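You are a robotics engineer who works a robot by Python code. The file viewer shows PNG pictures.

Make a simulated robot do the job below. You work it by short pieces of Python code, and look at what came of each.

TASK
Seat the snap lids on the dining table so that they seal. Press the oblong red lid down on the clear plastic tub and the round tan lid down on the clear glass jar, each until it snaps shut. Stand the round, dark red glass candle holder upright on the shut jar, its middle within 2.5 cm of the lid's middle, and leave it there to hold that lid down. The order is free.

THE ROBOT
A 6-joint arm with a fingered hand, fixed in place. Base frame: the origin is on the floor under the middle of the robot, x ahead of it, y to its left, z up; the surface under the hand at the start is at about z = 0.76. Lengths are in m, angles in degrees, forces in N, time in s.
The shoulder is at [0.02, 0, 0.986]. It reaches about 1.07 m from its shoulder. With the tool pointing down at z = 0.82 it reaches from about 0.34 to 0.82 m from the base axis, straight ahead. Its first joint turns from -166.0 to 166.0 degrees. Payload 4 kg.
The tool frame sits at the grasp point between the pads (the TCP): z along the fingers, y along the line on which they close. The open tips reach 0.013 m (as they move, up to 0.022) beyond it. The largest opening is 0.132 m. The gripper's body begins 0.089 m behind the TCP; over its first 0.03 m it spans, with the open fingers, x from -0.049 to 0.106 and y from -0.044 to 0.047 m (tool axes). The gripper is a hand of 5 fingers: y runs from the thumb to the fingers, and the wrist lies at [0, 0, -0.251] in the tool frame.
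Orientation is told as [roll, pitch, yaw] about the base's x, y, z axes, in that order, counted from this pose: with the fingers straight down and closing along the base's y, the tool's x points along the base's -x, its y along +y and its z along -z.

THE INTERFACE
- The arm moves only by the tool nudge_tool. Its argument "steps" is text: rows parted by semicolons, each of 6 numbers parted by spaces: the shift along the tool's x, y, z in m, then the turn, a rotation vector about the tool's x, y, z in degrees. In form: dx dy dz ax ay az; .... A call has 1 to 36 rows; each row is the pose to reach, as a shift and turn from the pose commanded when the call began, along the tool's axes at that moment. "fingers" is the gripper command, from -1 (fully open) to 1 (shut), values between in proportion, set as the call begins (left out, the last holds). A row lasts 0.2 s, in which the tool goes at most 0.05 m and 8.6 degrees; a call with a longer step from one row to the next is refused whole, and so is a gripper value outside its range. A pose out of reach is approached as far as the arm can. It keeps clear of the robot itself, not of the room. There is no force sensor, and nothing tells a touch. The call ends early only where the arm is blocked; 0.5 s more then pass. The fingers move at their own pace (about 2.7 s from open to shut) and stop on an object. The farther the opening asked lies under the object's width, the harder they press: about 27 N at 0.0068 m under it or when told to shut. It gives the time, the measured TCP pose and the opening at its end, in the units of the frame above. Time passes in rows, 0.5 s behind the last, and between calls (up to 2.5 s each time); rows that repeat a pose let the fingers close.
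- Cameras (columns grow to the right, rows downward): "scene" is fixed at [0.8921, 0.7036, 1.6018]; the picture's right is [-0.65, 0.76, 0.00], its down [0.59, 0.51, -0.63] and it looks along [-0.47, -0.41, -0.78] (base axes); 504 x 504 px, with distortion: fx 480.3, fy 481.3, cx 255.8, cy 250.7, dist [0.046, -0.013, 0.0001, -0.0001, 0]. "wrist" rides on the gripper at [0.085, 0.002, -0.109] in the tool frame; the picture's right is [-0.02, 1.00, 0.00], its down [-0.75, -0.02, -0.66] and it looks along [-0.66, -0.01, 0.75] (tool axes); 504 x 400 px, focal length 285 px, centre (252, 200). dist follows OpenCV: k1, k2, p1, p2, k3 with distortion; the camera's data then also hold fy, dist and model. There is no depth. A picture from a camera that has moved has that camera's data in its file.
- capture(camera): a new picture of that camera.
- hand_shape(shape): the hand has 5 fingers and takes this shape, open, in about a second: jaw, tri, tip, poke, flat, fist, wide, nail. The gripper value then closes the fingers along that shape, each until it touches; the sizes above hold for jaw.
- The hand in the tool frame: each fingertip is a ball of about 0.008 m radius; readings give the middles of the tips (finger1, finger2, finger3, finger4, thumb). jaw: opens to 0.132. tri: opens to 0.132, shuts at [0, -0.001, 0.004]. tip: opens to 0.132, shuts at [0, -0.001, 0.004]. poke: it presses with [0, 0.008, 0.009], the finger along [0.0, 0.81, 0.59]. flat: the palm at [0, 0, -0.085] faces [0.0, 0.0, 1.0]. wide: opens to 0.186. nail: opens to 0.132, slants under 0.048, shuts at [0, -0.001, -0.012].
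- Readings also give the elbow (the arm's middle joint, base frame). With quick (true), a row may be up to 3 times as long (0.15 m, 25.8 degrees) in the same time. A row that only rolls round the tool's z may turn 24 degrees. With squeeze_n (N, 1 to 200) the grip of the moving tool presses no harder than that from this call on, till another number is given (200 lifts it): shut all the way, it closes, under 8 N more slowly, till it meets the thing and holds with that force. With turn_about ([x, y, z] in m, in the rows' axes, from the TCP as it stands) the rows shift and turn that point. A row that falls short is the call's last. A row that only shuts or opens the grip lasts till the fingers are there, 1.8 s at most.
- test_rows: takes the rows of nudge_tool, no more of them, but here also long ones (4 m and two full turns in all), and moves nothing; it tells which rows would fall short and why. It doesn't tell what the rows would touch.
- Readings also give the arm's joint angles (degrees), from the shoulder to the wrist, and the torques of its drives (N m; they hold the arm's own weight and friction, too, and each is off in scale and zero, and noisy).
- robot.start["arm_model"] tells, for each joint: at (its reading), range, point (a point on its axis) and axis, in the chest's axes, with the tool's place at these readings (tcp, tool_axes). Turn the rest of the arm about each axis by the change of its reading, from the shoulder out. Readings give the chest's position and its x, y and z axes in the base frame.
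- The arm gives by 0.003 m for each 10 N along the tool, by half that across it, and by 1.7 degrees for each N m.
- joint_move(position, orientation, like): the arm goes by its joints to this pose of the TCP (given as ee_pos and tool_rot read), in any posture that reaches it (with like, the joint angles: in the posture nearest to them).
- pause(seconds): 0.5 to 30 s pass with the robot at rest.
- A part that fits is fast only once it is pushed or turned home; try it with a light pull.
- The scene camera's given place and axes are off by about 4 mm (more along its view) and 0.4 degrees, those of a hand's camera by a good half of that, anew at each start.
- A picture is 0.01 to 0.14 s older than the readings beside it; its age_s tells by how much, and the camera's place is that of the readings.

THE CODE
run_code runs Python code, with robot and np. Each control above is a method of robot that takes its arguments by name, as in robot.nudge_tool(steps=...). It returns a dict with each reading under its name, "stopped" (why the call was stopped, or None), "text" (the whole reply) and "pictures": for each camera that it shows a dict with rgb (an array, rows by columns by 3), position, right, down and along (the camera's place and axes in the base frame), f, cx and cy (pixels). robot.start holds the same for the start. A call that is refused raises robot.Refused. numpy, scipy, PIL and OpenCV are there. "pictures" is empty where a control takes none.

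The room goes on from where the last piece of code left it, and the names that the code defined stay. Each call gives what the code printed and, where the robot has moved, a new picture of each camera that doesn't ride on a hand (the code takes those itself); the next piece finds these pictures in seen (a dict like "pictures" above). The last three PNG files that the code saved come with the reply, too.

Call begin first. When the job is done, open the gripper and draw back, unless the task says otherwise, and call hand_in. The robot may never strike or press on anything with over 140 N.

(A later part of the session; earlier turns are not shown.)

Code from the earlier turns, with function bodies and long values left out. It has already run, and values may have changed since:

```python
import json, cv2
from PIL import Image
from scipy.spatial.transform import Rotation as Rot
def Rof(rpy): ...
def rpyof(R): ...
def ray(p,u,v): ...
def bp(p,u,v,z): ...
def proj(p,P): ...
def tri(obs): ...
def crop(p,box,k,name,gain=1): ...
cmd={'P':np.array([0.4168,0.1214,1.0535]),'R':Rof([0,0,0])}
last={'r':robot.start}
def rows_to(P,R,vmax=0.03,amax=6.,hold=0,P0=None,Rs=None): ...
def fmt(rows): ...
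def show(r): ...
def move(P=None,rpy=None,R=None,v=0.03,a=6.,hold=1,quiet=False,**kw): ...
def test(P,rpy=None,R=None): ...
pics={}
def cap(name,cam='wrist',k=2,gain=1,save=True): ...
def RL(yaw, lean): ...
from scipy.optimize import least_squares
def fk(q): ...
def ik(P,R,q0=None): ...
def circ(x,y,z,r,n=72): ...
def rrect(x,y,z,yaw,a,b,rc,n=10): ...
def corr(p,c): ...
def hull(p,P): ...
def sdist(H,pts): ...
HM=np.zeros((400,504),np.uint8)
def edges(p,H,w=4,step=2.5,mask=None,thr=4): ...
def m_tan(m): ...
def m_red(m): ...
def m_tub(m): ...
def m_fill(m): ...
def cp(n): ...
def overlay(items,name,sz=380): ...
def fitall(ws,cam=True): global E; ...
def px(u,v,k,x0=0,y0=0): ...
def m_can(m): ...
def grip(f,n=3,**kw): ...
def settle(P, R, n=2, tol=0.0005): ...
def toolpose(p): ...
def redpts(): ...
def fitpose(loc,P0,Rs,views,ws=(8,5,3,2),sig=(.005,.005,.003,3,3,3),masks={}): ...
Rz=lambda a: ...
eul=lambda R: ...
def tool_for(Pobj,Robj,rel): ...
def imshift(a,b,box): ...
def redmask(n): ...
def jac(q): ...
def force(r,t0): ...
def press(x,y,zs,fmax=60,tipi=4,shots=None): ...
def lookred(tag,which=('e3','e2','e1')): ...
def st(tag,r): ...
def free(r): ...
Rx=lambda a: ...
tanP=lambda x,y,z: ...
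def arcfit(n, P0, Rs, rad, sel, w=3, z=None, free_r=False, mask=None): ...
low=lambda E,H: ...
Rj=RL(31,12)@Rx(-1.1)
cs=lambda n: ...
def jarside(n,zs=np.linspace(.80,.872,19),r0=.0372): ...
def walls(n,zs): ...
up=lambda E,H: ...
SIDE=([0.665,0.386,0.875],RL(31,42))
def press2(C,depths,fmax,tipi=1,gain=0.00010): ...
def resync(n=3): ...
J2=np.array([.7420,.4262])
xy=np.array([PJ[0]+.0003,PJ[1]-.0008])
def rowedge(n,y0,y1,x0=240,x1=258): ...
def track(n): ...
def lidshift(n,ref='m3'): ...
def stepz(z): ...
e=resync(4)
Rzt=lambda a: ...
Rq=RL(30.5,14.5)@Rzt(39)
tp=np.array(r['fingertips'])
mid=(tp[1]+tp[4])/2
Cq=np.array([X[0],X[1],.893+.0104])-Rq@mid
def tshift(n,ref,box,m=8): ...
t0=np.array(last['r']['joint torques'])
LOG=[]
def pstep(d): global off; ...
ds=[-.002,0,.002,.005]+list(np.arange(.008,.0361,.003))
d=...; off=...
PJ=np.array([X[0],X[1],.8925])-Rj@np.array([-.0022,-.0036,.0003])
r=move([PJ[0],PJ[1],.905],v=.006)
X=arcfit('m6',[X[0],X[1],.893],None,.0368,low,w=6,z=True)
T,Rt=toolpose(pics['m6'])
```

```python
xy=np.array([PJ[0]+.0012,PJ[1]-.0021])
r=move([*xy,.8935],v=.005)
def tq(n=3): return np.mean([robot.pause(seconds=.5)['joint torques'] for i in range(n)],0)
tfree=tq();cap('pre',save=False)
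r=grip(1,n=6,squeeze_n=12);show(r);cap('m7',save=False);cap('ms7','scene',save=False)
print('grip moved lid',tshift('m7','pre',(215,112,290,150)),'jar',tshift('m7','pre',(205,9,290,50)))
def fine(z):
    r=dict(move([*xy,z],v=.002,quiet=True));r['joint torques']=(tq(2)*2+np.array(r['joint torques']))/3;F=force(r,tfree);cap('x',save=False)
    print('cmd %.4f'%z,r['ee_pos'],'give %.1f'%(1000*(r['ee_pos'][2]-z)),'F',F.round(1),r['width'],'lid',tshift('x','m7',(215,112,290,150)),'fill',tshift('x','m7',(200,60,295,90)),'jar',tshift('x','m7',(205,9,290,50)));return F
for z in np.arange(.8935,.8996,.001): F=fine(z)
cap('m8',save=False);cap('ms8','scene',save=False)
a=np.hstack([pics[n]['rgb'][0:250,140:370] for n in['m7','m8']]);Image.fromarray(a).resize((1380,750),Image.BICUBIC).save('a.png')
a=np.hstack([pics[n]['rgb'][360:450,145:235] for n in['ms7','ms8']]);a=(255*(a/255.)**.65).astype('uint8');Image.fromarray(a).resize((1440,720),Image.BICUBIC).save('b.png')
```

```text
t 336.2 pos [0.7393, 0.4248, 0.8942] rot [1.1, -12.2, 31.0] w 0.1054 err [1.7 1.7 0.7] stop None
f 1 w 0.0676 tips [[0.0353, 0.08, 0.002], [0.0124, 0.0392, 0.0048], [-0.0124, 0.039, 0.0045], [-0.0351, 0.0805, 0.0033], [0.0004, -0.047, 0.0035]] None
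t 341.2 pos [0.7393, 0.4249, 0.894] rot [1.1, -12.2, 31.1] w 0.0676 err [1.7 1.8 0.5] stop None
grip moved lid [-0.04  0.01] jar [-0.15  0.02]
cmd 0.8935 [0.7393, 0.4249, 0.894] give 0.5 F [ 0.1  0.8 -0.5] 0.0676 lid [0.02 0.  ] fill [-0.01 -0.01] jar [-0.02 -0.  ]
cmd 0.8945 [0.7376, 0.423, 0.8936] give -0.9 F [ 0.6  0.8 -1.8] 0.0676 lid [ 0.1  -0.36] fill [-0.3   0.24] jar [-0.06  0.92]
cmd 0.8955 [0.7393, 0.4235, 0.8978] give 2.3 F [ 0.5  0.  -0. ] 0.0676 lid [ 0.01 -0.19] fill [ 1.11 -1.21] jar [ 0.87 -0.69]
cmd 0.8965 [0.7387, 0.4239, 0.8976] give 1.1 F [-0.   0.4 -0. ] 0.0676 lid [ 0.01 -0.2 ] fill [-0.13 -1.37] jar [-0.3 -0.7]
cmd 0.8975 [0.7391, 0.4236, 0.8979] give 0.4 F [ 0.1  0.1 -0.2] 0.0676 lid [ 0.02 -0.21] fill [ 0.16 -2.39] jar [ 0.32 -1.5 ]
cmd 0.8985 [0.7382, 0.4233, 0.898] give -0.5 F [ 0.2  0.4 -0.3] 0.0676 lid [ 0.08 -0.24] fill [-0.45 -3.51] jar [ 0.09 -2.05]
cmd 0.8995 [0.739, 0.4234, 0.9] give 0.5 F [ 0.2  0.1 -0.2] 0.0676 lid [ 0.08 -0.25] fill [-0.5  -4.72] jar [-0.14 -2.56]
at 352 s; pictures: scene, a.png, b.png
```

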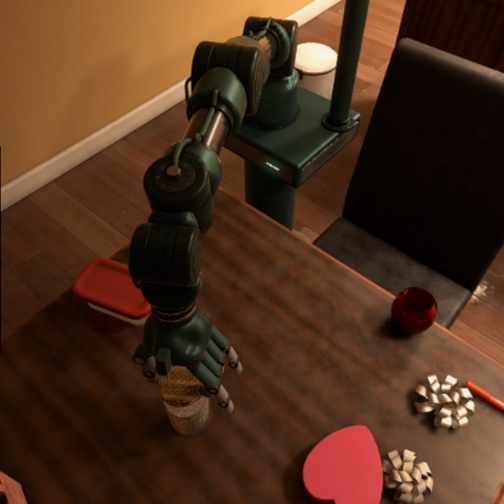

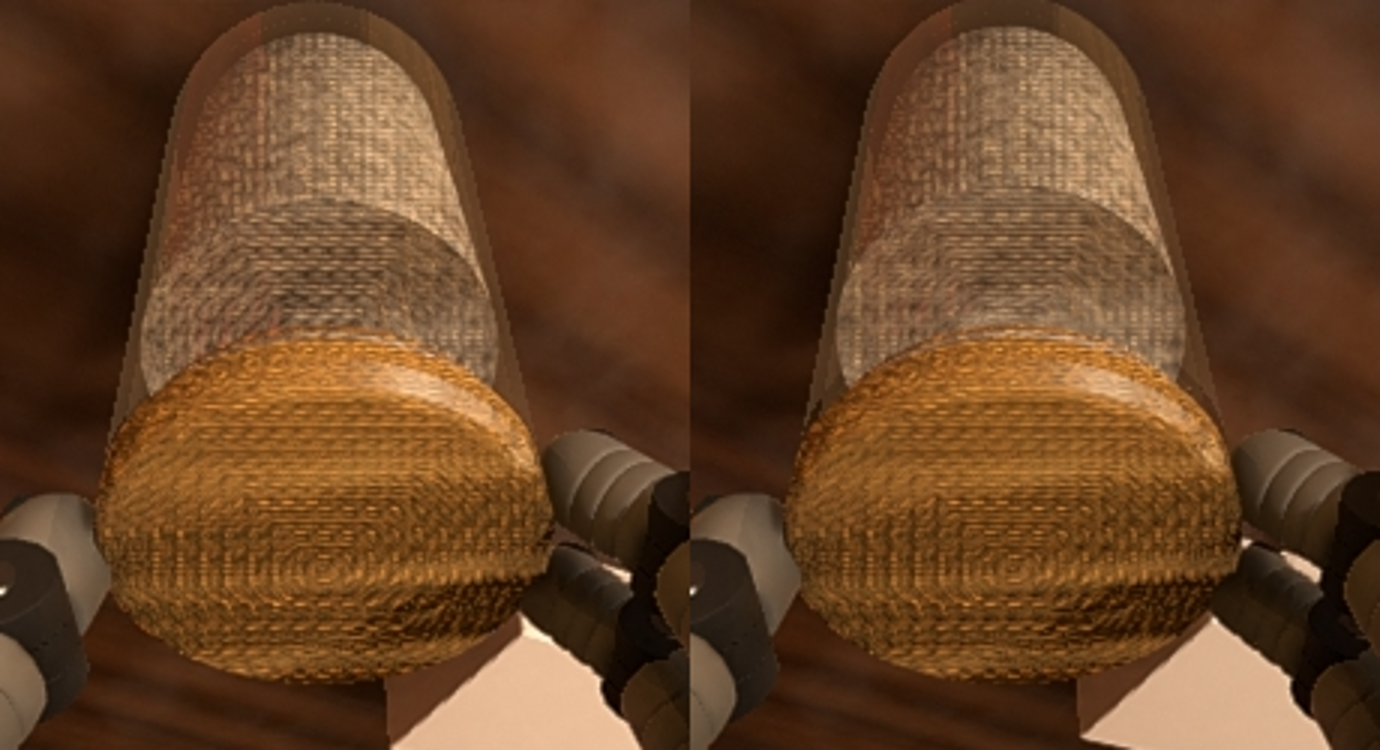

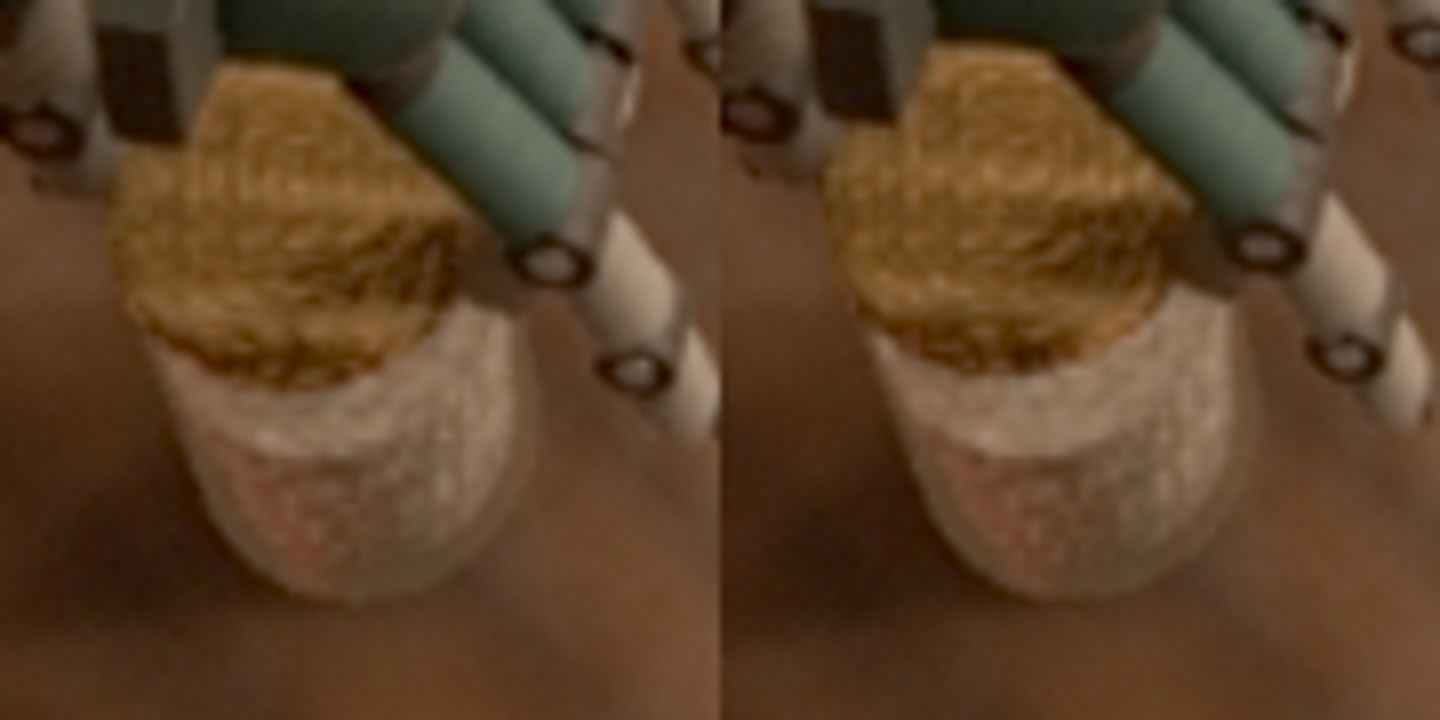

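```python
def fine(z,n=3):
    r=dict(move([*xy,z],v=.003,quiet=True));r['joint torques']=(tq(n)*n+np.array(r['joint torques']))/(n+1);F=force(r,tfree);cap('x',save=False)
    print('  cmd %.4f'%z,'z',r['ee_pos'][2],'Fz %.1f'%F[2],'lid',tshift('x','m7',(215,112,290,150)),'fill',tshift('x','m7',(200,60,295,90)));return F
print('free air')
for z in[.8965,.897,.8975,.898,.8985,.899]: fine(z)
print('touch')
for z in[.8945,.8935,.8925,.893,.8935,.894,.8945,.895,.8955,.896,.8965]: fine(z)
print('press')
for z in[.892,.888,.885,.890,.892,.8925,.893,.8935,.894,.8945,.895,.8955,.896,.8965,.897]: fine(z)
```

```text
free air
  cmd 0.8965 z 0.8986 Fz -0.1 lid [ 0.04 -0.22] fill [ 1.66 -0.96]
  cmd 0.8970 z 0.8985 Fz 0.1 lid [ 0.05 -0.21] fill [ 1.66 -0.97]
  cmd 0.8975 z 0.8979 Fz 0.0 lid [ 0.05 -0.23] fill [ 0.03 -0.71]
  cmd 0.8980 z 0.8979 Fz -0.0 lid [ 0.04 -0.23] fill [ 0.04 -0.72]
  cmd 0.8985 z 0.8983 Fz -0.2 lid [ 0.04 -0.24] fill [ 0.25 -1.45]
  cmd 0.8990 z 0.8988 Fz -0.1 lid [ 0.06 -0.25] fill [-0.11 -3.14]
touch
  cmd 0.8945 z 0.895 Fz -0.2 lid [ 0.1 -0.2] fill [1.68 1.12]
  cmd 0.8935 z 0.8938 Fz -0.4 lid [ 0.01 -0.18] fill [-0.05  1.  ]
  cmd 0.8925 z 0.8938 Fz 0.0 lid [ 0.02 -0.18] fill [-0.04  0.97]
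  cmd 0.8930 z 0.8938 Fz -0.3 lid [ 0.02 -0.18] fill [-0.05  0.99]
  cmd 0.8935 z 0.8951 Fz -0.3 lid [ 0.03 -0.19] fill [-0.2   0.45]
  cmd 0.8940 z 0.8944 Fz -0.2 lid [ 0.05 -0.19] fill [ 1.23 -0.04]
  cmd 0.8945 z 0.8944 Fz 0.0 lid [ 0.05 -0.2 ] fill [ 1.23 -0.04]
  cmd 0.8950 z 0.8966 Fz -0.5 lid [ 0.02 -0.22] fill [ 0.05 -0.11]
  cmd 0.8955 z 0.8966 Fz -0.0 lid [ 0.02 -0.22] fill [ 0.05 -0.12]
  cmd 0.8960 z 0.8972 Fz -0.1 lid [ 0.03 -0.24] fill [-0.12 -0.77]
  cmd 0.8965 z 0.8971 Fz -0.3 lid [ 0.04 -0.23] fill [-0.13 -0.74]
press
  cmd 0.8920 z 0.8943 Fz 2.4 lid [-0.1   0.13] fill [0.09 2.58]
  cmd 0.8880 z 0.8936 Fz 7.7 lid [-0.03  0.53] fill [0.19 2.76]
  cmd 0.8850 z 0.8916 Fz 8.8 lid [-0.32  1.97] fill [0.97 4.02]
  cmd 0.8900 z 0.8915 Fz 2.8 lid [-0.17  1.18] fill [0.78 5.19]
  cmd 0.8920 z 0.8934 Fz -0.3 lid [-0.25  0.43] fill [0.55 4.31]
  cmd 0.8925 z 0.8927 Fz -0.3 lid [-0.18  0.41] fill [0.84 1.18]
  cmd 0.8930 z 0.8948 Fz -0.0 lid [-0.2  0.4] fill [1.16 0.56]
  cmd 0.8935 z 0.895 Fz 0.2 lid [-0.19  0.41] fill [1.06 1.85]
  cmd 0.8940 z 0.8948 Fz 0.0 lid [-0.19  0.42] fill [1.04 1.86]
  cmd 0.8945 z 0.8949 Fz -0.4 lid [-0.14  0.39] fill [0.77 1.17]
  cmd 0.8950 z 0.895 Fz -0.2 lid [-0.14  0.37] fill [0.81 1.15]
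  cmd 0.8955 z 0.8969 Fz -0.1 lid [-0.18  0.34] fill [0.58 0.5 ]
  cmd 0.8960 z 0.8977 Fz -0.0 lid [-0.19  0.33] fill [ 0.97 -0.15]
  cmd 0.8965 z 0.8985 Fz 0.2 lid [-0.18  0.3 ] fill [ 0.85 -0.91]
  cmd 0.8970 z 0.8985 Fz -0.1 lid [-0.2   0.31] fill [ 0.87 -0.91]
at 418 s; pictures: scene
```

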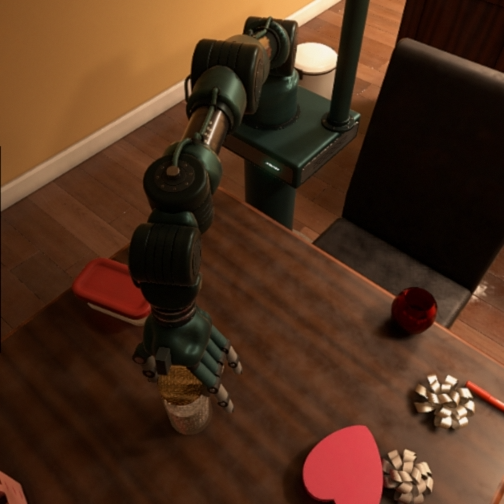

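```python
grip(1,n=2,squeeze_n=200)
for z in[.892,.886,.882,.879,.877]: fine(z,1)
for z in[.884,.888]: fine(z,1)
grip(-.5,n=4)
move([*xy,.8935]);tfree=tq();cap('pre',save=False)
r=grip(1,n=6,squeeze_n=12);cap('m7',save=False)
print('grip moved lid',tshift('m7','pre',(215,112,290,150)),'jar',tshift('m7','pre',(205,9,290,50)))
for z in np.arange(.8935,.8981,.0005): fine(z,2)
cap('m9')
```

```text
f 1 w 0.0653 tips [[0.0348, 0.0784, 0.0028], [0.0124, 0.0392, 0.0048], [-0.0118, 0.0383, 0.0048], [-0.0352, 0.0781, 0.003], [0.0003, -0.0463, 0.0029]] None
  cmd 0.8920 z 0.8924 Fz 0.6 lid [0.02 0.26] fill [0.83 1.98]
  cmd 0.8860 z 0.8914 Fz 7.8 lid [-0.25  1.34] fill [0.96 3.26]
  cmd 0.8820 z 0.891 Fz 13.2 lid [-0.41  2.11] fill [0.84 2.01]
  cmd 0.8790 z 0.8908 Fz 16.4 lid [-0.41  2.43] fill [0.95 2.  ]
  cmd 0.8770 z 0.8898 Fz 20.0 lid [2.63 4.79] fill [1.56 3.23]
  cmd 0.8840 z 0.8897 Fz 10.2 lid [2.17 3.96] fill [1.36 2.82]
  cmd 0.8880 z 0.8904 Fz 3.0 lid [-0.37  2.31] fill [0.97 2.98]
f -0.5 w 0.0991 tips [[0.0345, 0.1018, -0.0119], [0.0114, 0.0571, 0.0051], [-0.0123, 0.0576, 0.0052], [-0.0345, 0.1014, -0.0125], [0.0002, -0.059, 0.0029]] None
t 430.3 pos [0.7379, 0.4217, 0.897] rot [1.1, -12.2, 31.1] w 0.0991 err [ 0.3 -1.4  3.5] stop None
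f 1 w 0.0673 tips [[0.0356, 0.0806, 0.003], [0.0123, 0.0388, 0.0055], [-0.0117, 0.0394, 0.0046], [-0.0348, 0.0792, 0.0028], [0.0001, -0.0464, 0.0027]] None
grip moved lid [-0.32  0.17] jar [-0.23  0.23]
  cmd 0.8935 z 0.8968 Fz 0.2 lid [ 0.01 -0.  ] fill [-0.04  0.  ]
  cmd 0.8940 z 0.8968 Fz -0.4 lid [-0.01 -0.  ] fill [-0.04  0.01]
  cmd 0.8945 z 0.8969 Fz -2.4 lid [ 0.18 -0.35] fill [ 0.02 -0.17]
  cmd 0.8950 z 0.8975 Fz -0.0 lid [ 0.06 -0.19] fill [-0.12 -0.74]
  cmd 0.8955 z 0.896 Fz -0.6 lid [ 0.05 -0.2 ] fill [-0.06 -2.26]
  cmd 0.8960 z 0.8976 Fz -0.7 lid [ 0.06 -0.21] fill [-0.86 -3.78]
  cmd 0.8965 z 0.8976 Fz -0.3 lid [ 0.06 -0.22] fill [-0.86 -3.77]
  cmd 0.8970 z 0.8999 Fz -0.2 lid [ 0.11 -0.21] fill [-0.54 -3.19]
  cmd 0.8975 z 0.8995 Fz -0.2 lid [ 0.11 -0.21] fill [-0.55 -3.2 ]
  cmd 0.8980 z 0.8995 Fz 0.0 lid [ 0.1  -0.22] fill [-0.53 -3.25]
at 451 s; pictures: scene, m9.png
```

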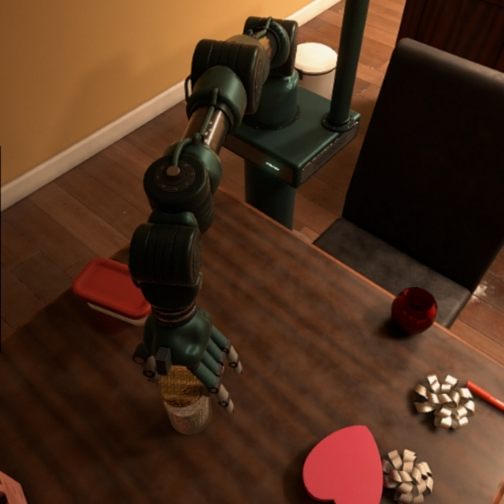

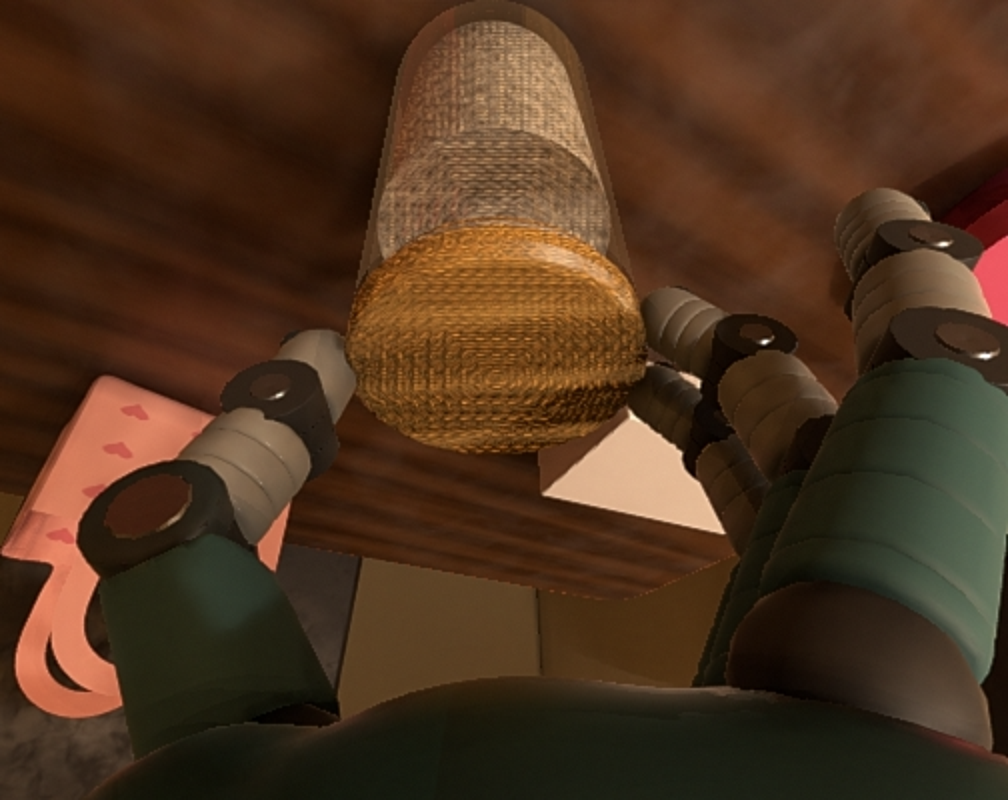

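```python
for z in[.896,.894,.8925]: fine(z,1)
grip(-.7,n=5)
move([*xy,.925],v=.008)
move([0.68,0.395,0.935],R=RL(31,14));cap('o1',save=False)
X=arcfit('o1',[X[0],X[1],.893],None,.0368,low,w=6,z=True);print('lid top',X)
r=grip(.85,n=6,squeeze_n=200)
Rq=RL(30.5,14.5)@Rzt(32)
tp=np.array(r['fingertips']);mid=(tp[1]+tp[4])/2
Cq=np.array([X[0],X[1],.893+.012])-Rq@mid;print(Cq)
move([.69,.40,.935],R=Rq)
move(Cq+[0,0,.02],v=.015);move(Cq+[0,0,.008],v=.006)
t0=tq();off=np.zeros(2);pics.pop('pref',None)
for d in [-.003,0,.003,.006,.009,.012,.015,.018,.021]:
    F=pstep(d)
    if F[2]>8: off+=np.clip(.0001*F[:2],-.0005,.0005)
    if F[2]>35 or np.hypot(F[0],F[1])>15: break
robot.pause(seconds=1.5);cap('o2')
for d2 in np.arange(d-.003,-.0091,-.003):
    F=pstep(d2);off*=.8
move(Cq+[0,0,.025],v=.006)
move([0.68,0.395,0.935],R=RL(31,14))
robot.hand_shape(shape='jaw');grip(-1,n=4);cap('o3',save=False)
X=arcfit('o3',[X[0],X[1],.893],None,.0368,low,w=6,z=True);print('lid top',X);LID=X.copy()
move([0.64,0.37,0.92],R=RL(31,30));move(SIDE[0],R=SIDE[1],v=.015);cap('o4',save=False)
a=np.hstack([pics[n]['rgb'][30:245,170:320] for n in['k2','o4']]);a=(255*(a/255.)**.7).astype('uint8');Image.fromarray(a).resize((1500,1075),Image.BICUBIC).save('a.png')
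```

```text
cmd 0.8960 z 0.8962 Fz -0.2 lid [ 0.07 -0.2 ] fill [-0.02 -1.18]
  cmd 0.8940 z 0.8957 Fz 0.1 lid [ 0.04 -0.17] fill [-0.03 -0.15]
  cmd 0.8925 z 0.8943 Fz 2.3 lid [-0.2   0.25] fill [-0.1   0.07]
f -0.7 w 0.1123 tips [[0.0348, 0.0999, -0.0084], [0.0125, 0.0634, 0.0053], [-0.0122, 0.0624, 0.0061], [-0.0355, 0.1024, -0.0123], [-0.0001, -0.0659, 0.0028]] None
t 458.4 pos [0.7389, 0.4235, 0.9263] rot [1.1, -12.1, 31.2] w 0.1123 err [1.3 0.4 1.3] stop None
t 459.8 pos [0.6812, 0.3944, 0.9349] rot [-0.1, -14.1, 30.9] w 0.1123 err [ 1.2 -0.6 -0.1] stop None
lid top [0.7392 0.4217 0.8939]
f 0.85 w 0.009 tips [[0.035, 0.1028, -0.0123], [0.0119, 0.0128, 0.006], [-0.0119, 0.0119, 0.0051], [-0.0352, 0.0983, -0.0094], [-0.0002, -0.0146, 0.0027]] None
[0.744  0.4218 0.9106]
t 465.0 pos [0.6904, 0.3997, 0.936] rot [7.9, -12.0, -2.3] w 0.0089 err [ 0.4 -0.3  1. ] stop None
t 466.3 pos [0.7449, 0.4214, 0.9298] rot [7.8, -11.9, -2.2] w 0.0089 err [ 0.9 -0.4 -0.8] stop None
t 467.1 pos [0.746, 0.4217, 0.9199] rot [7.9, -12.0, -2.2] w 0.0089 err [ 2.  -0.1  1.3] stop None
d -0.003 [0.745, 0.4226, 0.9144] [7.9, -12.0, -2.2] F [-0.3  0.4 -0.1] [0.0119, 0.0128, 0.006] [-0.0002, -0.0146, 0.0027] lid [ 0.01 -0.  ] jar [-0.02 -0.01]
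d 0.000 [0.7452, 0.4226, 0.9124] [7.9, -12.0, -2.2] F [-0.   0.4  0.4] [0.0119, 0.0128, 0.006] [-0.0002, -0.0146, 0.0027] lid [0.44 0.99] jar [0.27 0.53]
d 0.003 [0.7445, 0.4217, 0.9109] [7.8, -12.1, -2.2] F [-1.7 -2.5  4.8] [0.0119, 0.0128, 0.006] [-0.0002, -0.0144, 0.0021] lid [1.96 2.88] jar [0.97 1.23]
d 0.006 [0.7443, 0.4215, 0.9107] [7.7, -12.4, -2.3] F [ 0.6 -3.3  9. ] [0.0119, 0.0128, 0.006] [0.0001, -0.0143, 0.0017] lid [2.69 3.21] jar [1.73 1.1 ]
d 0.009 [0.7439, 0.4209, 0.9113] [7.6, -12.5, -2.3] F [ 0.3 -3.2 15.3] [0.0119, 0.0128, 0.006] [0.0003, -0.0129, 0.0022] lid [5.2  2.83] jar [4.03 0.93]
d 0.012 [0.744, 0.4213, 0.9112] [7.5, -12.6, -2.3] F [-1.5 -4.3 19.3] [0.0119, 0.0128, 0.006] [0.0001, -0.0138, 0.0023] lid [4.61 3.2 ] jar [3.69 0.94]
d 0.015 [0.7438, 0.421, 0.9108] [7.5, -12.7, -2.3] F [-1.2 -4.5 25.9] [0.0119, 0.0128, 0.006] [0.0003, -0.0131, 0.0019] lid [5.24 3.14] jar [4.47 0.78]
d 0.018 [0.7436, 0.4205, 0.911] [7.7, -13.1, -2.3] F [ 2.9 -2.2 28.3] [0.0119, 0.0128, 0.006] [0.0003, -0.0131, 0.0019] lid [5.85 3.31] jar [5.04 0.66]
d 0.021 [0.7437, 0.4204, 0.9108] [7.7, -13.1, -2.3] F [-1.6 -3.7 34.6] [0.0119, 0.0128, 0.006] [0.0003, -0.0131, 0.0019] lid [6.3  3.17] jar [5.55 0.68]
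d 0.018 [0.7448, 0.42, 0.9118] [7.6, -12.7, -2.2] F [-0.2 -0.1 29.2] [0.0119, 0.0128, 0.006] [-0.0007, -0.0147, 0.0019] lid [5.3  3.18] jar [4.59 0.84]
d 0.015 [0.7455, 0.4209, 0.9127] [7.6, -12.7, -2.2] F [-1.5  0.4 26.9] [0.0119, 0.0128, 0.006] [0.0, -0.0138, 0.003] lid [3.98 3.1 ] jar [3.31 0.55]
d 0.012 [0.7453, 0.4207, 0.9131] [7.7, -12.6, -2.2] F [-0.8  2.9 20.8] [0.0119, 0.0128, 0.006] [-0.0004, -0.0147, 0.0031] lid [3.11 2.82] jar [2.64 0.71]
d 0.009 [0.7444, 0.4214, 0.9129] [7.7, -12.5, -2.2] F [-2.3  2.6 18. ] [0.0119, 0.0128, 0.006] [0.0, -0.0156, 0.0027] lid [0.41 1.79] jar [0.51 0.34]
d 0.006 [0.744, 0.4212, 0.9132] [7.7, -12.5, -2.2] F [-0.4  1.3 12.9] [0.0119, 0.0128, 0.006] [-0.0004, -0.0168, 0.0022] lid [-1.25  2.87] jar [0.36 0.52]
d 0.003 [0.7441, 0.4207, 0.9137] [7.7, -12.5, -2.2] F [-0.4  0.9  8.1] [0.0119, 0.0128, 0.006] [-0.0005, -0.0164, 0.0026] lid [-0.56  1.83] jar [-0.02  0.52]
d 0.000 [0.7433, 0.4217, 0.9142] [7.8, -12.3, -2.1] F [-1.4  0.1  3.6] [0.0119, 0.0128, 0.006] [-0.0005, -0.0164, 0.0026] lid [-1.26  1.89] jar [-1.14  0.68]
d -0.003 [0.7448, 0.422, 0.9137] [7.8, -12.2, -2.3] F [ 0.8  0.6 -0. ] [0.0119, 0.0128, 0.006] [0.0012, -0.0174, 0.0044] lid [-1.33  1.1 ] jar [-1.26  0.31]
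d -0.006 [0.7448, 0.4219, 0.918] [7.8, -12.2, -2.2] F [-0.9 -0.3  0.5] [0.0119, 0.0128, 0.006] [0.0003, -0.0153, 0.0031] lid [-2.35 -3.1 ] jar [-2.11 -2.71]
d -0.009 [0.7449, 0.421, 0.9216] [7.8, -12.2, -2.4] F [-0.7  0.1  1.7] [0.0119, 0.0128, 0.006] [0.0003, -0.0153, 0.0031] lid [-2.53 -6.25] jar [-1.87 -4.43]
t 484.5 pos [0.7442, 0.4216, 0.9382] rot [7.8, -12.2, -2.4] w 0.0101 err [ 0.2 -0.2  2.6] stop None
t 486.2 pos [0.6796, 0.3946, 0.9368] rot [-0.1, -14.0, 31.0] w 0.0101 err [-0.4 -0.4  1.8] stop None
f -1 w 0.1318 tips [[0.0342, 0.0744, 0.0049], [0.0121, 0.074, 0.0054], [-0.0118, 0.0741, 0.0049], [-0.0366, 0.074, 0.0054], [-0.0001, -0.0765, 0.0022]] None
lid top [0.7381 0.421  0.8932]
t 489.1 pos [0.6383, 0.368, 0.9234] rot [0.2, -30.0, 31.0] w 0.1318 err [-1.7 -2.   3.4] stop None
t 490.3 pos [0.6646, 0.3836, 0.8767] rot [-0.3, -41.9, 31.1] w 0.1318 err [-0.4 -2.4  1.7] stop None
at 490 s; pictures: scene, o2.png, a.png
```

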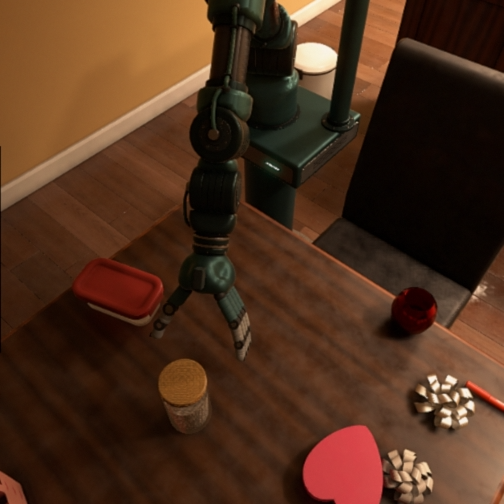

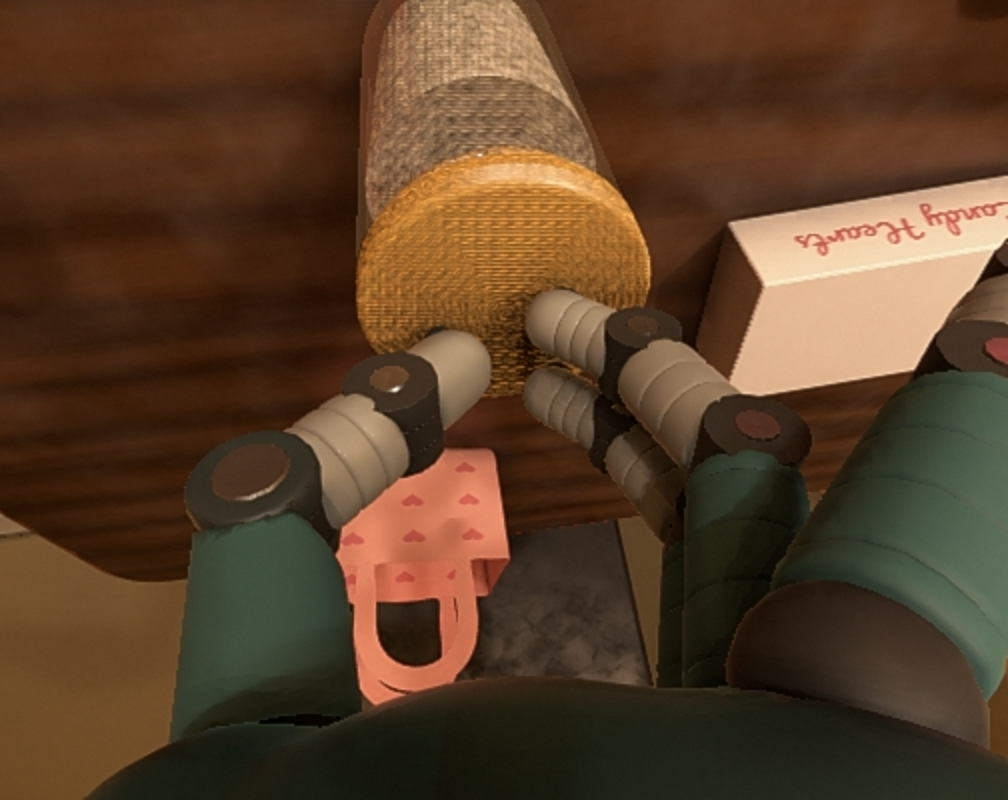

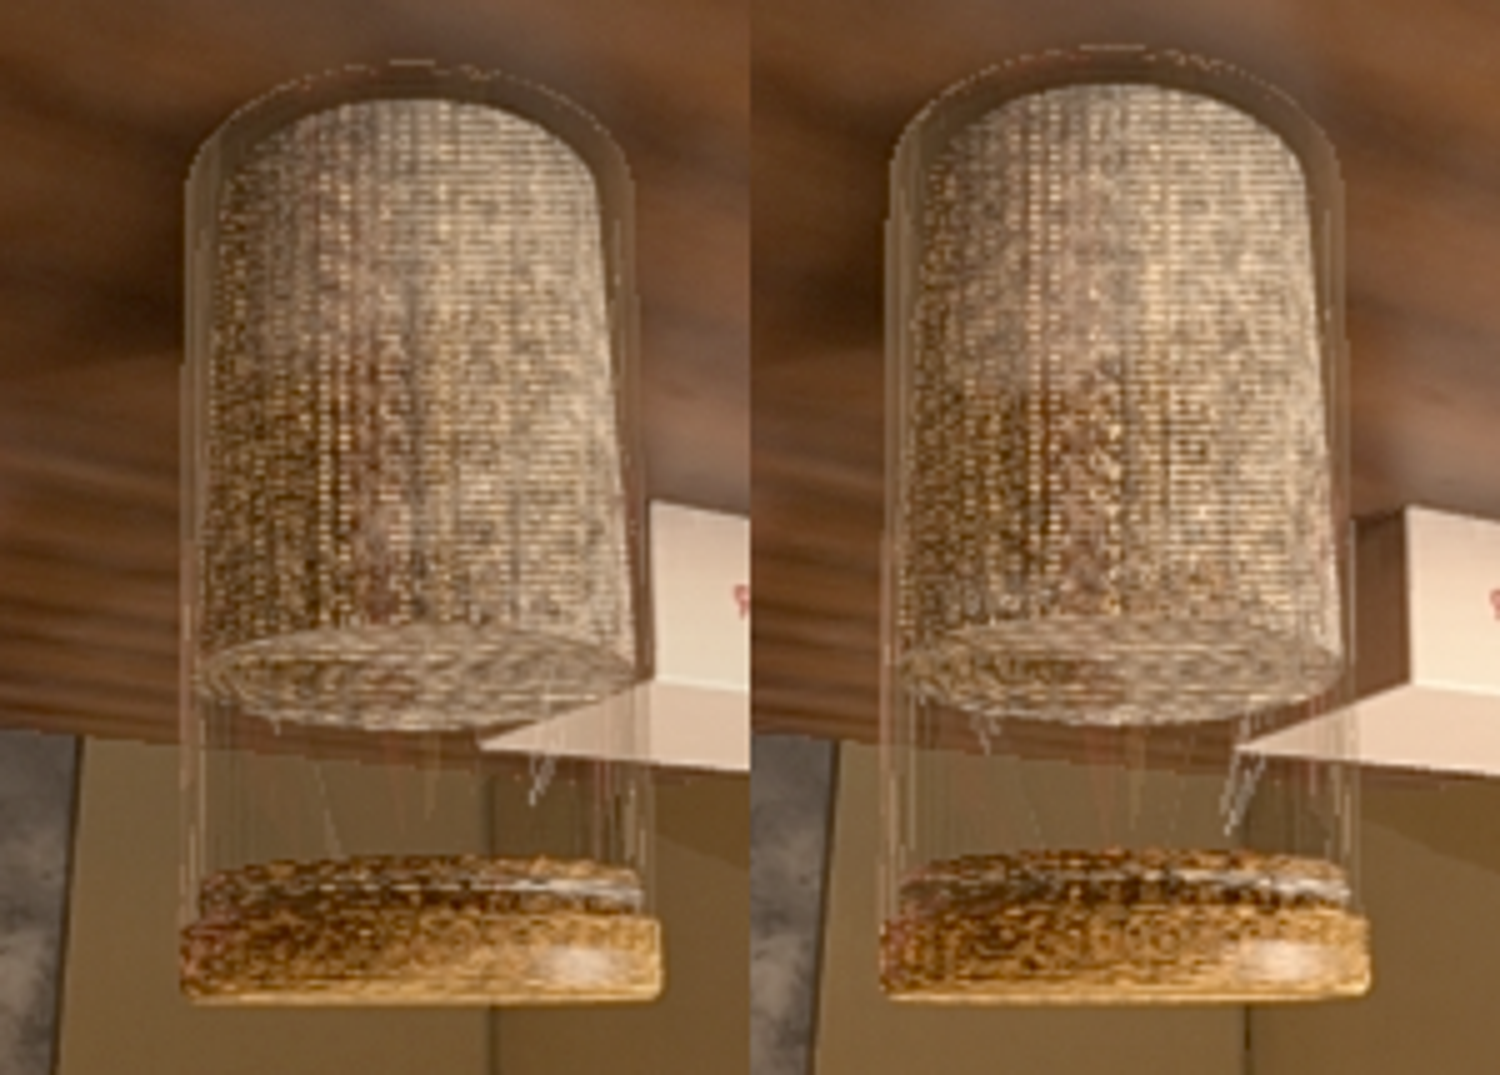

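```python
move([0.63,0.33,0.94],R=RL(20,20))
move([0.64,0.20,0.92],R=RL(-72,0))
r=grip(.7,n=6)
e=resync(4);cmd['P']=cmd['P']+e
Rp=RL(-72,0);c=np.array([.6703,.156,0])-Rp@np.array([0,.008,0])
move([c[0],c[1],.87],R=Rp,v=.02);move([c[0],c[1],.843],v=.008)
log=press(c[0],c[1],np.arange(.838,.815,-.003),fmax=40,tipi=1)
robot.pause(seconds=1)
move([c[0],c[1],.843],v=.002);move([c[0],c[1],.90],v=.02)
grip(-1,n=6)
move([0.64,0.22,0.92],R=RL(-72,0));cap('D1',save=False)
def m_can(m):
    x,y,zc,R,zt,zb,e1,e2=m
    return np.vstack([circ(x,y,zz,np.sqrt(max(R*R-((zz-zc)/(e1 if zz>zc else e2))**2,1e-6)),48) for zz in np.linspace(zb,zt,16)])
move([0.50,0.35,0.98],R=RL(0,5))
move([0.335,0.53,0.93],R=RL(45,10));cap('c1',save=False)
move([0.31,0.57,0.93],R=RL(63,0));cap('c2',save=False)
Mc=np.array([.327,.619,.803,.041,.84,.76,1.2,1.4]);VC=['w15','w16','S0','c1','c2']
for w in(5,3,2):
    E={n:edges(pics[n],hull(cp(n),m_can(Mc)),w=w if n!='S0' else 2,mask=None if n=='S0' else HM) for n in VC}
    sc=np.array([1e-3]*6+[.05,.05]);M0=Mc.copy()
    def f(x):
        d=np.concatenate([sdist(hull(cp(n),m_can(M0+x*sc)),E[n]) for n in VC]);return np.r_[np.sign(d)*np.sqrt(np.log1p((d/.8)**2)),x*.1,((M0+x*sc)[5]-.76)*3000]
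    Mc=M0+least_squares(f,np.zeros(8)).x*sc
print(Mc)
overlay([(n,[hull(cp(n),m_can(Mc))],None) for n in VC],'a.png',400)
```

```text
t 491.9 pos [0.6336, 0.329, 0.9431] rot [0.0, -20.1, 20.1] w 0.1318 err [ 3.6 -1.   3.1] stop None
t 495.5 pos [0.6399, 0.2008, 0.9225] rot [-0.2, -0.1, -72.3] w 0.1318 err [-0.1  0.8  2.5] stop None
f 0.7 w 0.0195 tips [[0.0351, 0.0183, 0.0048], [0.0119, 0.0183, 0.005], [-0.0122, 0.0176, 0.0052], [-0.036, 0.018, 0.0051], [-0.0003, -0.0198, 0.0031]] None
offset [ 0.0003 -0.0001  0.0019] [-0.2, -0.2, -72.1] [  0.   0. -72.]
t 502.6 pos [0.6639, 0.1521, 0.8717] rot [-0.2, -0.1, -72.1] w 0.0195 err [ 1.2 -1.4  1.7] stop None
t 503.7 pos [0.6635, 0.1529, 0.8424] rot [-0.2, -0.2, -72.1] w 0.0195 err [ 0.8 -0.6 -0.6] stop None
cmd 0.8380 [0.6634, 0.1531, 0.8381] [-0.1, -0.1, -72.1] give 0.1 F [-1.2  0.5  3.8] tip [0.6772 0.17   0.833 ] [0.0119, 0.0183, 0.005]
cmd 0.8350 [0.6633, 0.153, 0.8378] [0.1, 0.0, -72.1] give 2.8 F [-0.7  0.9  8.1] tip [0.6771 0.17   0.8328] [0.0119, 0.0183, 0.005]
cmd 0.8320 [0.6634, 0.153, 0.8378] [-0.2, -0.1, -72.1] give 5.8 F [-2.1 -0.  14.1] tip [0.6771 0.1699 0.8327] [0.0119, 0.0183, 0.005]
cmd 0.8290 [0.6637, 0.1531, 0.8377] [-0.3, -0.1, -72.1] give 8.7 F [-2.9 -0.6 20. ] tip [0.6761 0.1695 0.8327] [0.0118, 0.0169, 0.0049]
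cmd 0.8260 [0.6638, 0.1543, 0.8374] [-0.2, -0.2, -72.1] give 11.4 F [-2.7 -2.  27. ] tip [0.6762 0.1707 0.8324] [0.0118, 0.0169, 0.0049]
cmd 0.8230 [0.6638, 0.1544, 0.8375] [-0.3, -0.2, -72.1] give 14.5 F [-4.4 -3.1 32. ] tip [0.6762 0.1708 0.8325] [0.0118, 0.0169, 0.0049]
cmd 0.8200 [0.6638, 0.1542, 0.8375] [-0.2, -0.1, -72.1] give 17.5 F [-6.2  0.3 39.7] tip [0.677  0.1706 0.8323] [0.0116, 0.0176, 0.0051]
cmd 0.8170 [0.6641, 0.1543, 0.8373] [-0.3, 0.0, -72.1] give 20.3 F [-9.7 -1.  45.6] tip [0.6773 0.1707 0.8321] [0.0116, 0.0176, 0.0051]
t 513.2 pos [0.662, 0.1531, 0.8423] rot [0.0, 0.0, -72.1] w 0.0188 err [-0.7 -0.4 -0.7] stop None
t 514.4 pos [0.6624, 0.1539, 0.8989] rot [0.0, 0.0, -72.1] w 0.0195 err [-0.3  0.4 -1.1] stop None
f -1 w 0.1313 tips [[0.0352, 0.074, 0.0057], [0.0126, 0.0734, 0.0044], [-0.0117, 0.0755, 0.005], [-0.0351, 0.0741, 0.005], [-0.0009, -0.0756, 0.0024]] None
t 518.7 pos [0.6402, 0.2176, 0.9219] rot [0.0, -0.1, -72.1] w 0.1313 err [ 0.2 -2.4  1.9] stop None
t 521.6 pos [0.5008, 0.35, 0.9798] rot [-0.1, -5.2, -0.1] w 0.1313 err [ 0.8  0.  -0.2] stop None
t 524.0 pos [0.3352, 0.5294, 0.9277] rot [-0.1, -10.2, 45.2] w 0.1313 err [ 0.2 -0.6 -2.3] stop None
t 525.2 pos [0.3109, 0.5709, 0.9298] rot [0.0, 0.1, 63.1] w 0.1313 err [ 0.9  0.9 -0.2] stop None
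[0.3269 0.619  0.799  0.0413 0.8406 0.76   1.3443 1.1385]
at 525 s; pictures: scene, a.png
```

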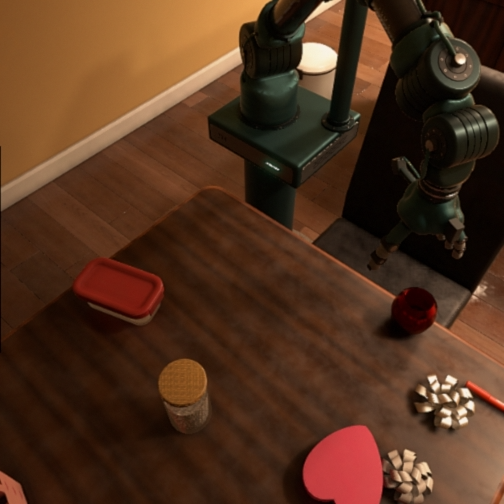

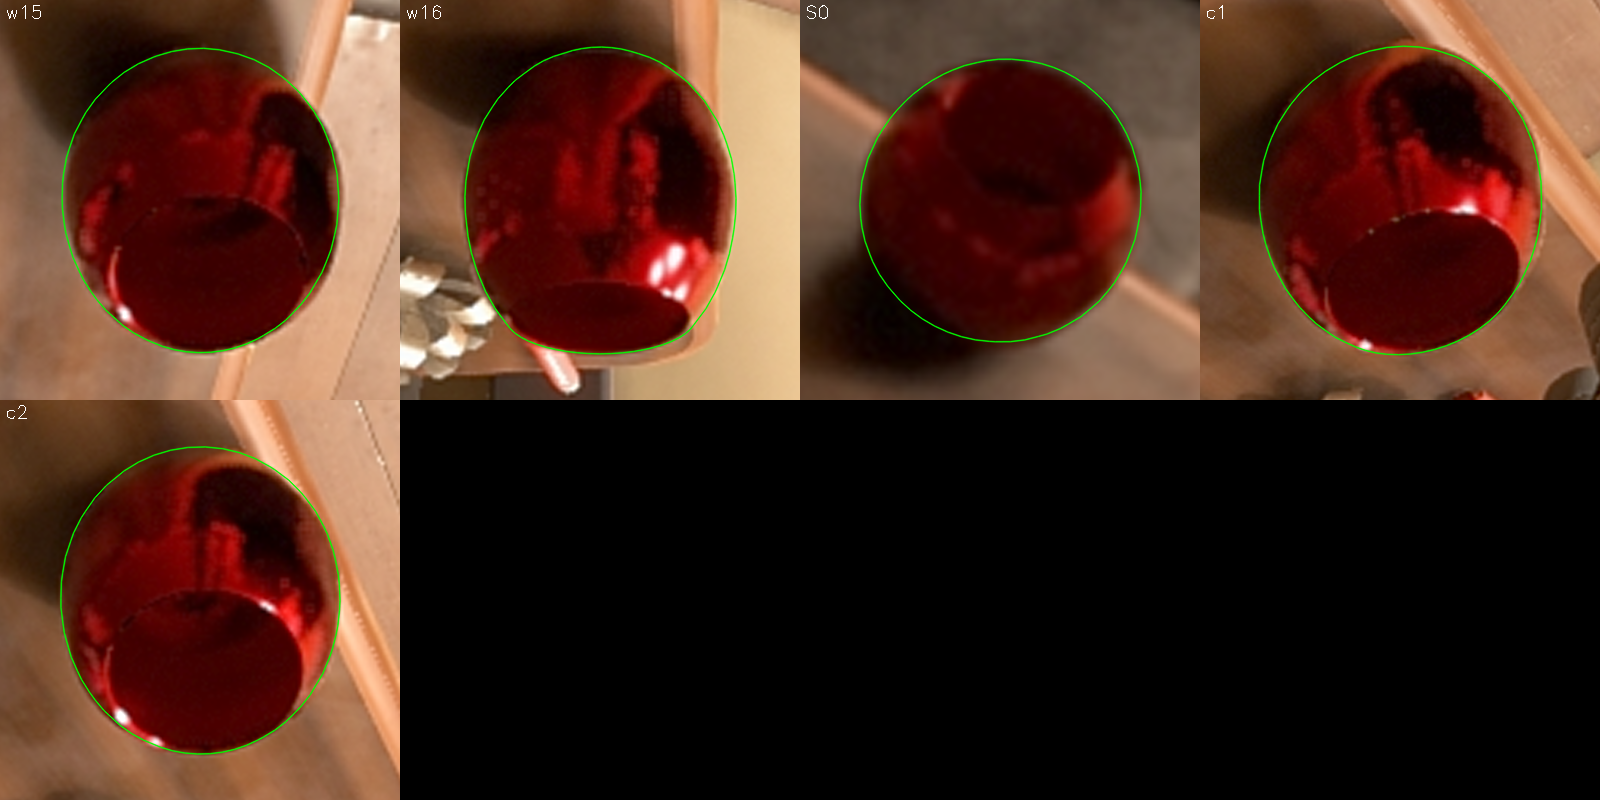

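```python
robot.hand_shape(shape='tri');r=grip(-.9,n=4)
Rc=RL(63,17)@Rx(-1.1);Rd=RL(30.5,17)@Rx(-1.1)
relc=np.array([0,-.004,.0042])
GC=np.array([.3269,.619,.7985])-Rc@relc;print(GC)
print(ik([.738,.421,.97],Rd,[-31,60,0,45,0,60,-90]),ik([.738,.421,.935],Rd,[-31,60,0,45,0,60,-90]))
move(GC+[0,0,.10],R=Rc,v=.02);move(GC+[0,0,.04],v=.012);cap('c3',save=False)
r=move(GC,v=.008);cap('c4');tfree=tq()
overlay([(n,[hull(cp(n),m_can(Mc))],None) for n in['c3','c4']],'a.png',600)
```

```text
f -0.9 w 0.1247 tips [[0.0345, 0.1003, -0.0094], [0.0117, 0.0717, 0.0055], [-0.0123, 0.0715, 0.0055], [-0.0345, 0.1028, -0.012], [0.0004, -0.0722, 0.003]] None
[0.3228 0.6197 0.8026]
(array([-29.6,  55.9,   0. ,  40.1,  -3.5,  66.9, -87.7]), 0.0) (array([-29.7,  56.2,   0. ,  45. ,  -2.8,  61.7, -88.3]), 0.0)
t 528.7 pos [0.323, 0.6208, 0.9012] rot [0.7, -17.1, 63.3] w 0.1251 err [ 0.2  1.1 -1.4] stop None
t 530.2 pos [0.3232, 0.6197, 0.8405] rot [0.8, -17.0, 63.3] w 0.1251 err [ 0.4  0.  -2.1] stop None
t 531.6 pos [0.3252, 0.6196, 0.8011] rot [0.8, -17.0, 63.3] w 0.1251 err [ 2.4 -0.1 -1.5] stop None
at 533 s; pictures: scene, c4.png, a.png
```

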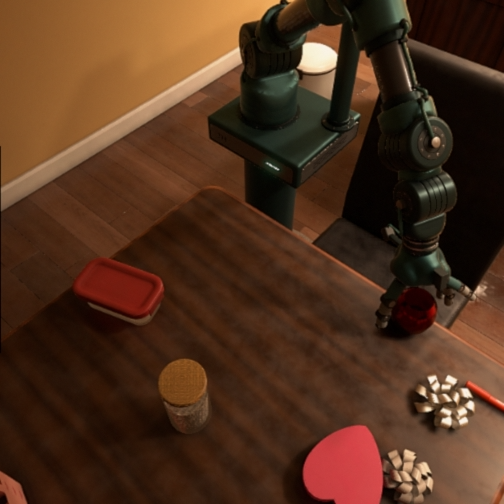

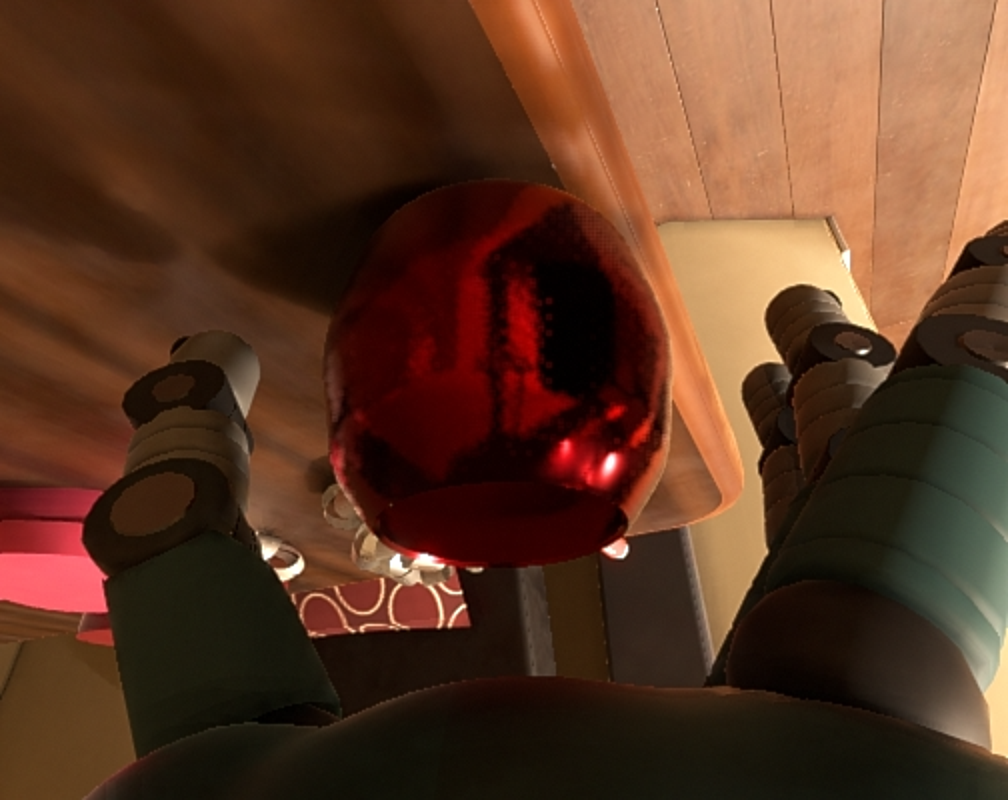

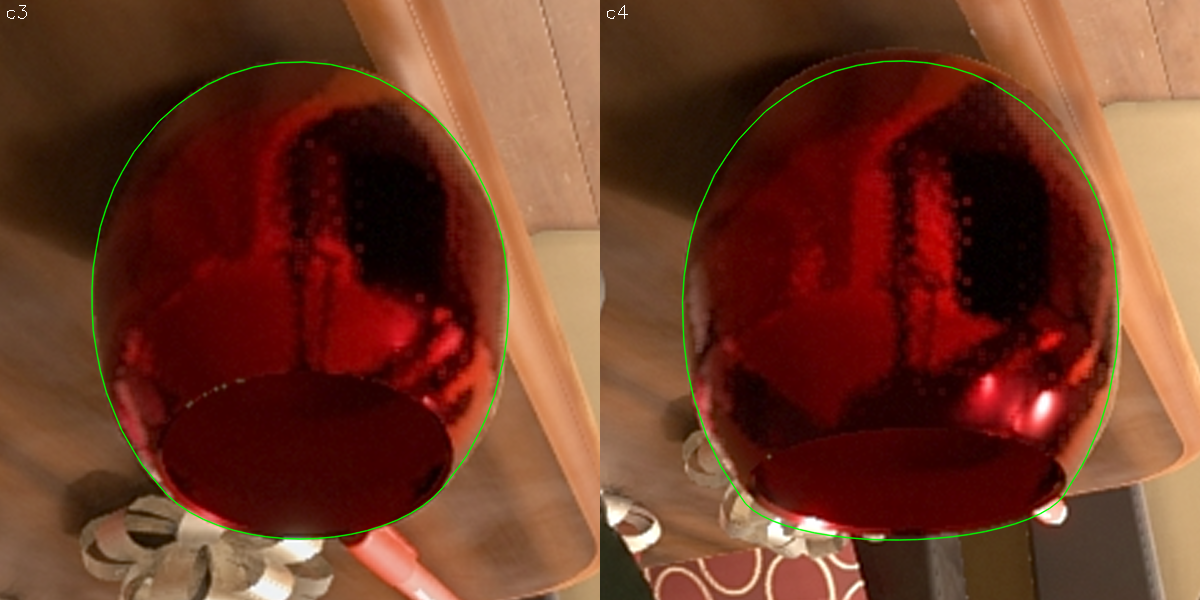

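```python
r=grip(1,n=7,squeeze_n=16);show(r);cap('c5',save=False)
Tg,Rtg=toolpose(pics['c5'])
r=move(GC+[0,0,.02],v=.004);rr=dict(r);rr['joint torques']=tq();print('F',force(rr,tfree).round(1),r['fingertips']);cap('c6',save=False);cap('cs6','scene',save=False)
r=move(GC+[0,0,.07],v=.01);cap('c7',save=False)
a=np.hstack([pics[n]['rgb'][70:300,130:370] for n in['c4','c5','c7']]);a=(255*(a/255.)**.7).astype('uint8');Image.fromarray(a).resize((1800,575),Image.BICUBIC).save('a.png')
print(tshift('c5','c4',(185,225,320,285)),tshift('c7','c5',(185,225,320,285)))
```

```text
f 1 w 0.0729 tips [[0.0343, 0.0812, 0.0033], [0.0118, 0.0423, 0.0048], [-0.0118, 0.0442, 0.0046], [-0.0349, 0.0777, 0.0037], [0.001, -0.0511, 0.0032]] None
t 537.1 pos [0.3252, 0.6195, 0.8011] rot [0.7, -17.1, 63.3] w 0.0729 err [ 2.4 -0.2 -1.5] stop None
t 538.4 pos [0.3222, 0.6199, 0.8226] rot [0.8, -17.2, 63.3] w 0.0791 err [-0.6  0.2  0. ] stop None
F [-0.5 -1.4 -0.9] [[0.0343, 0.0812, 0.0033], [0.0118, 0.0423, 0.0048], [-0.0118, 0.0442, 0.0046], [-0.0349, 0.0777, 0.0037], [-0.0003, -0.0499, 0.0035]]
t 541.4 pos [0.322, 0.6189, 0.8724] rot [0.8, -16.9, 63.4] w 0.0791 err [-0.8 -0.8 -0.2] stop None
[-1.38  0.06] [ 0.86 -0.06]
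at 541 s; pictures: scene, a.png
```

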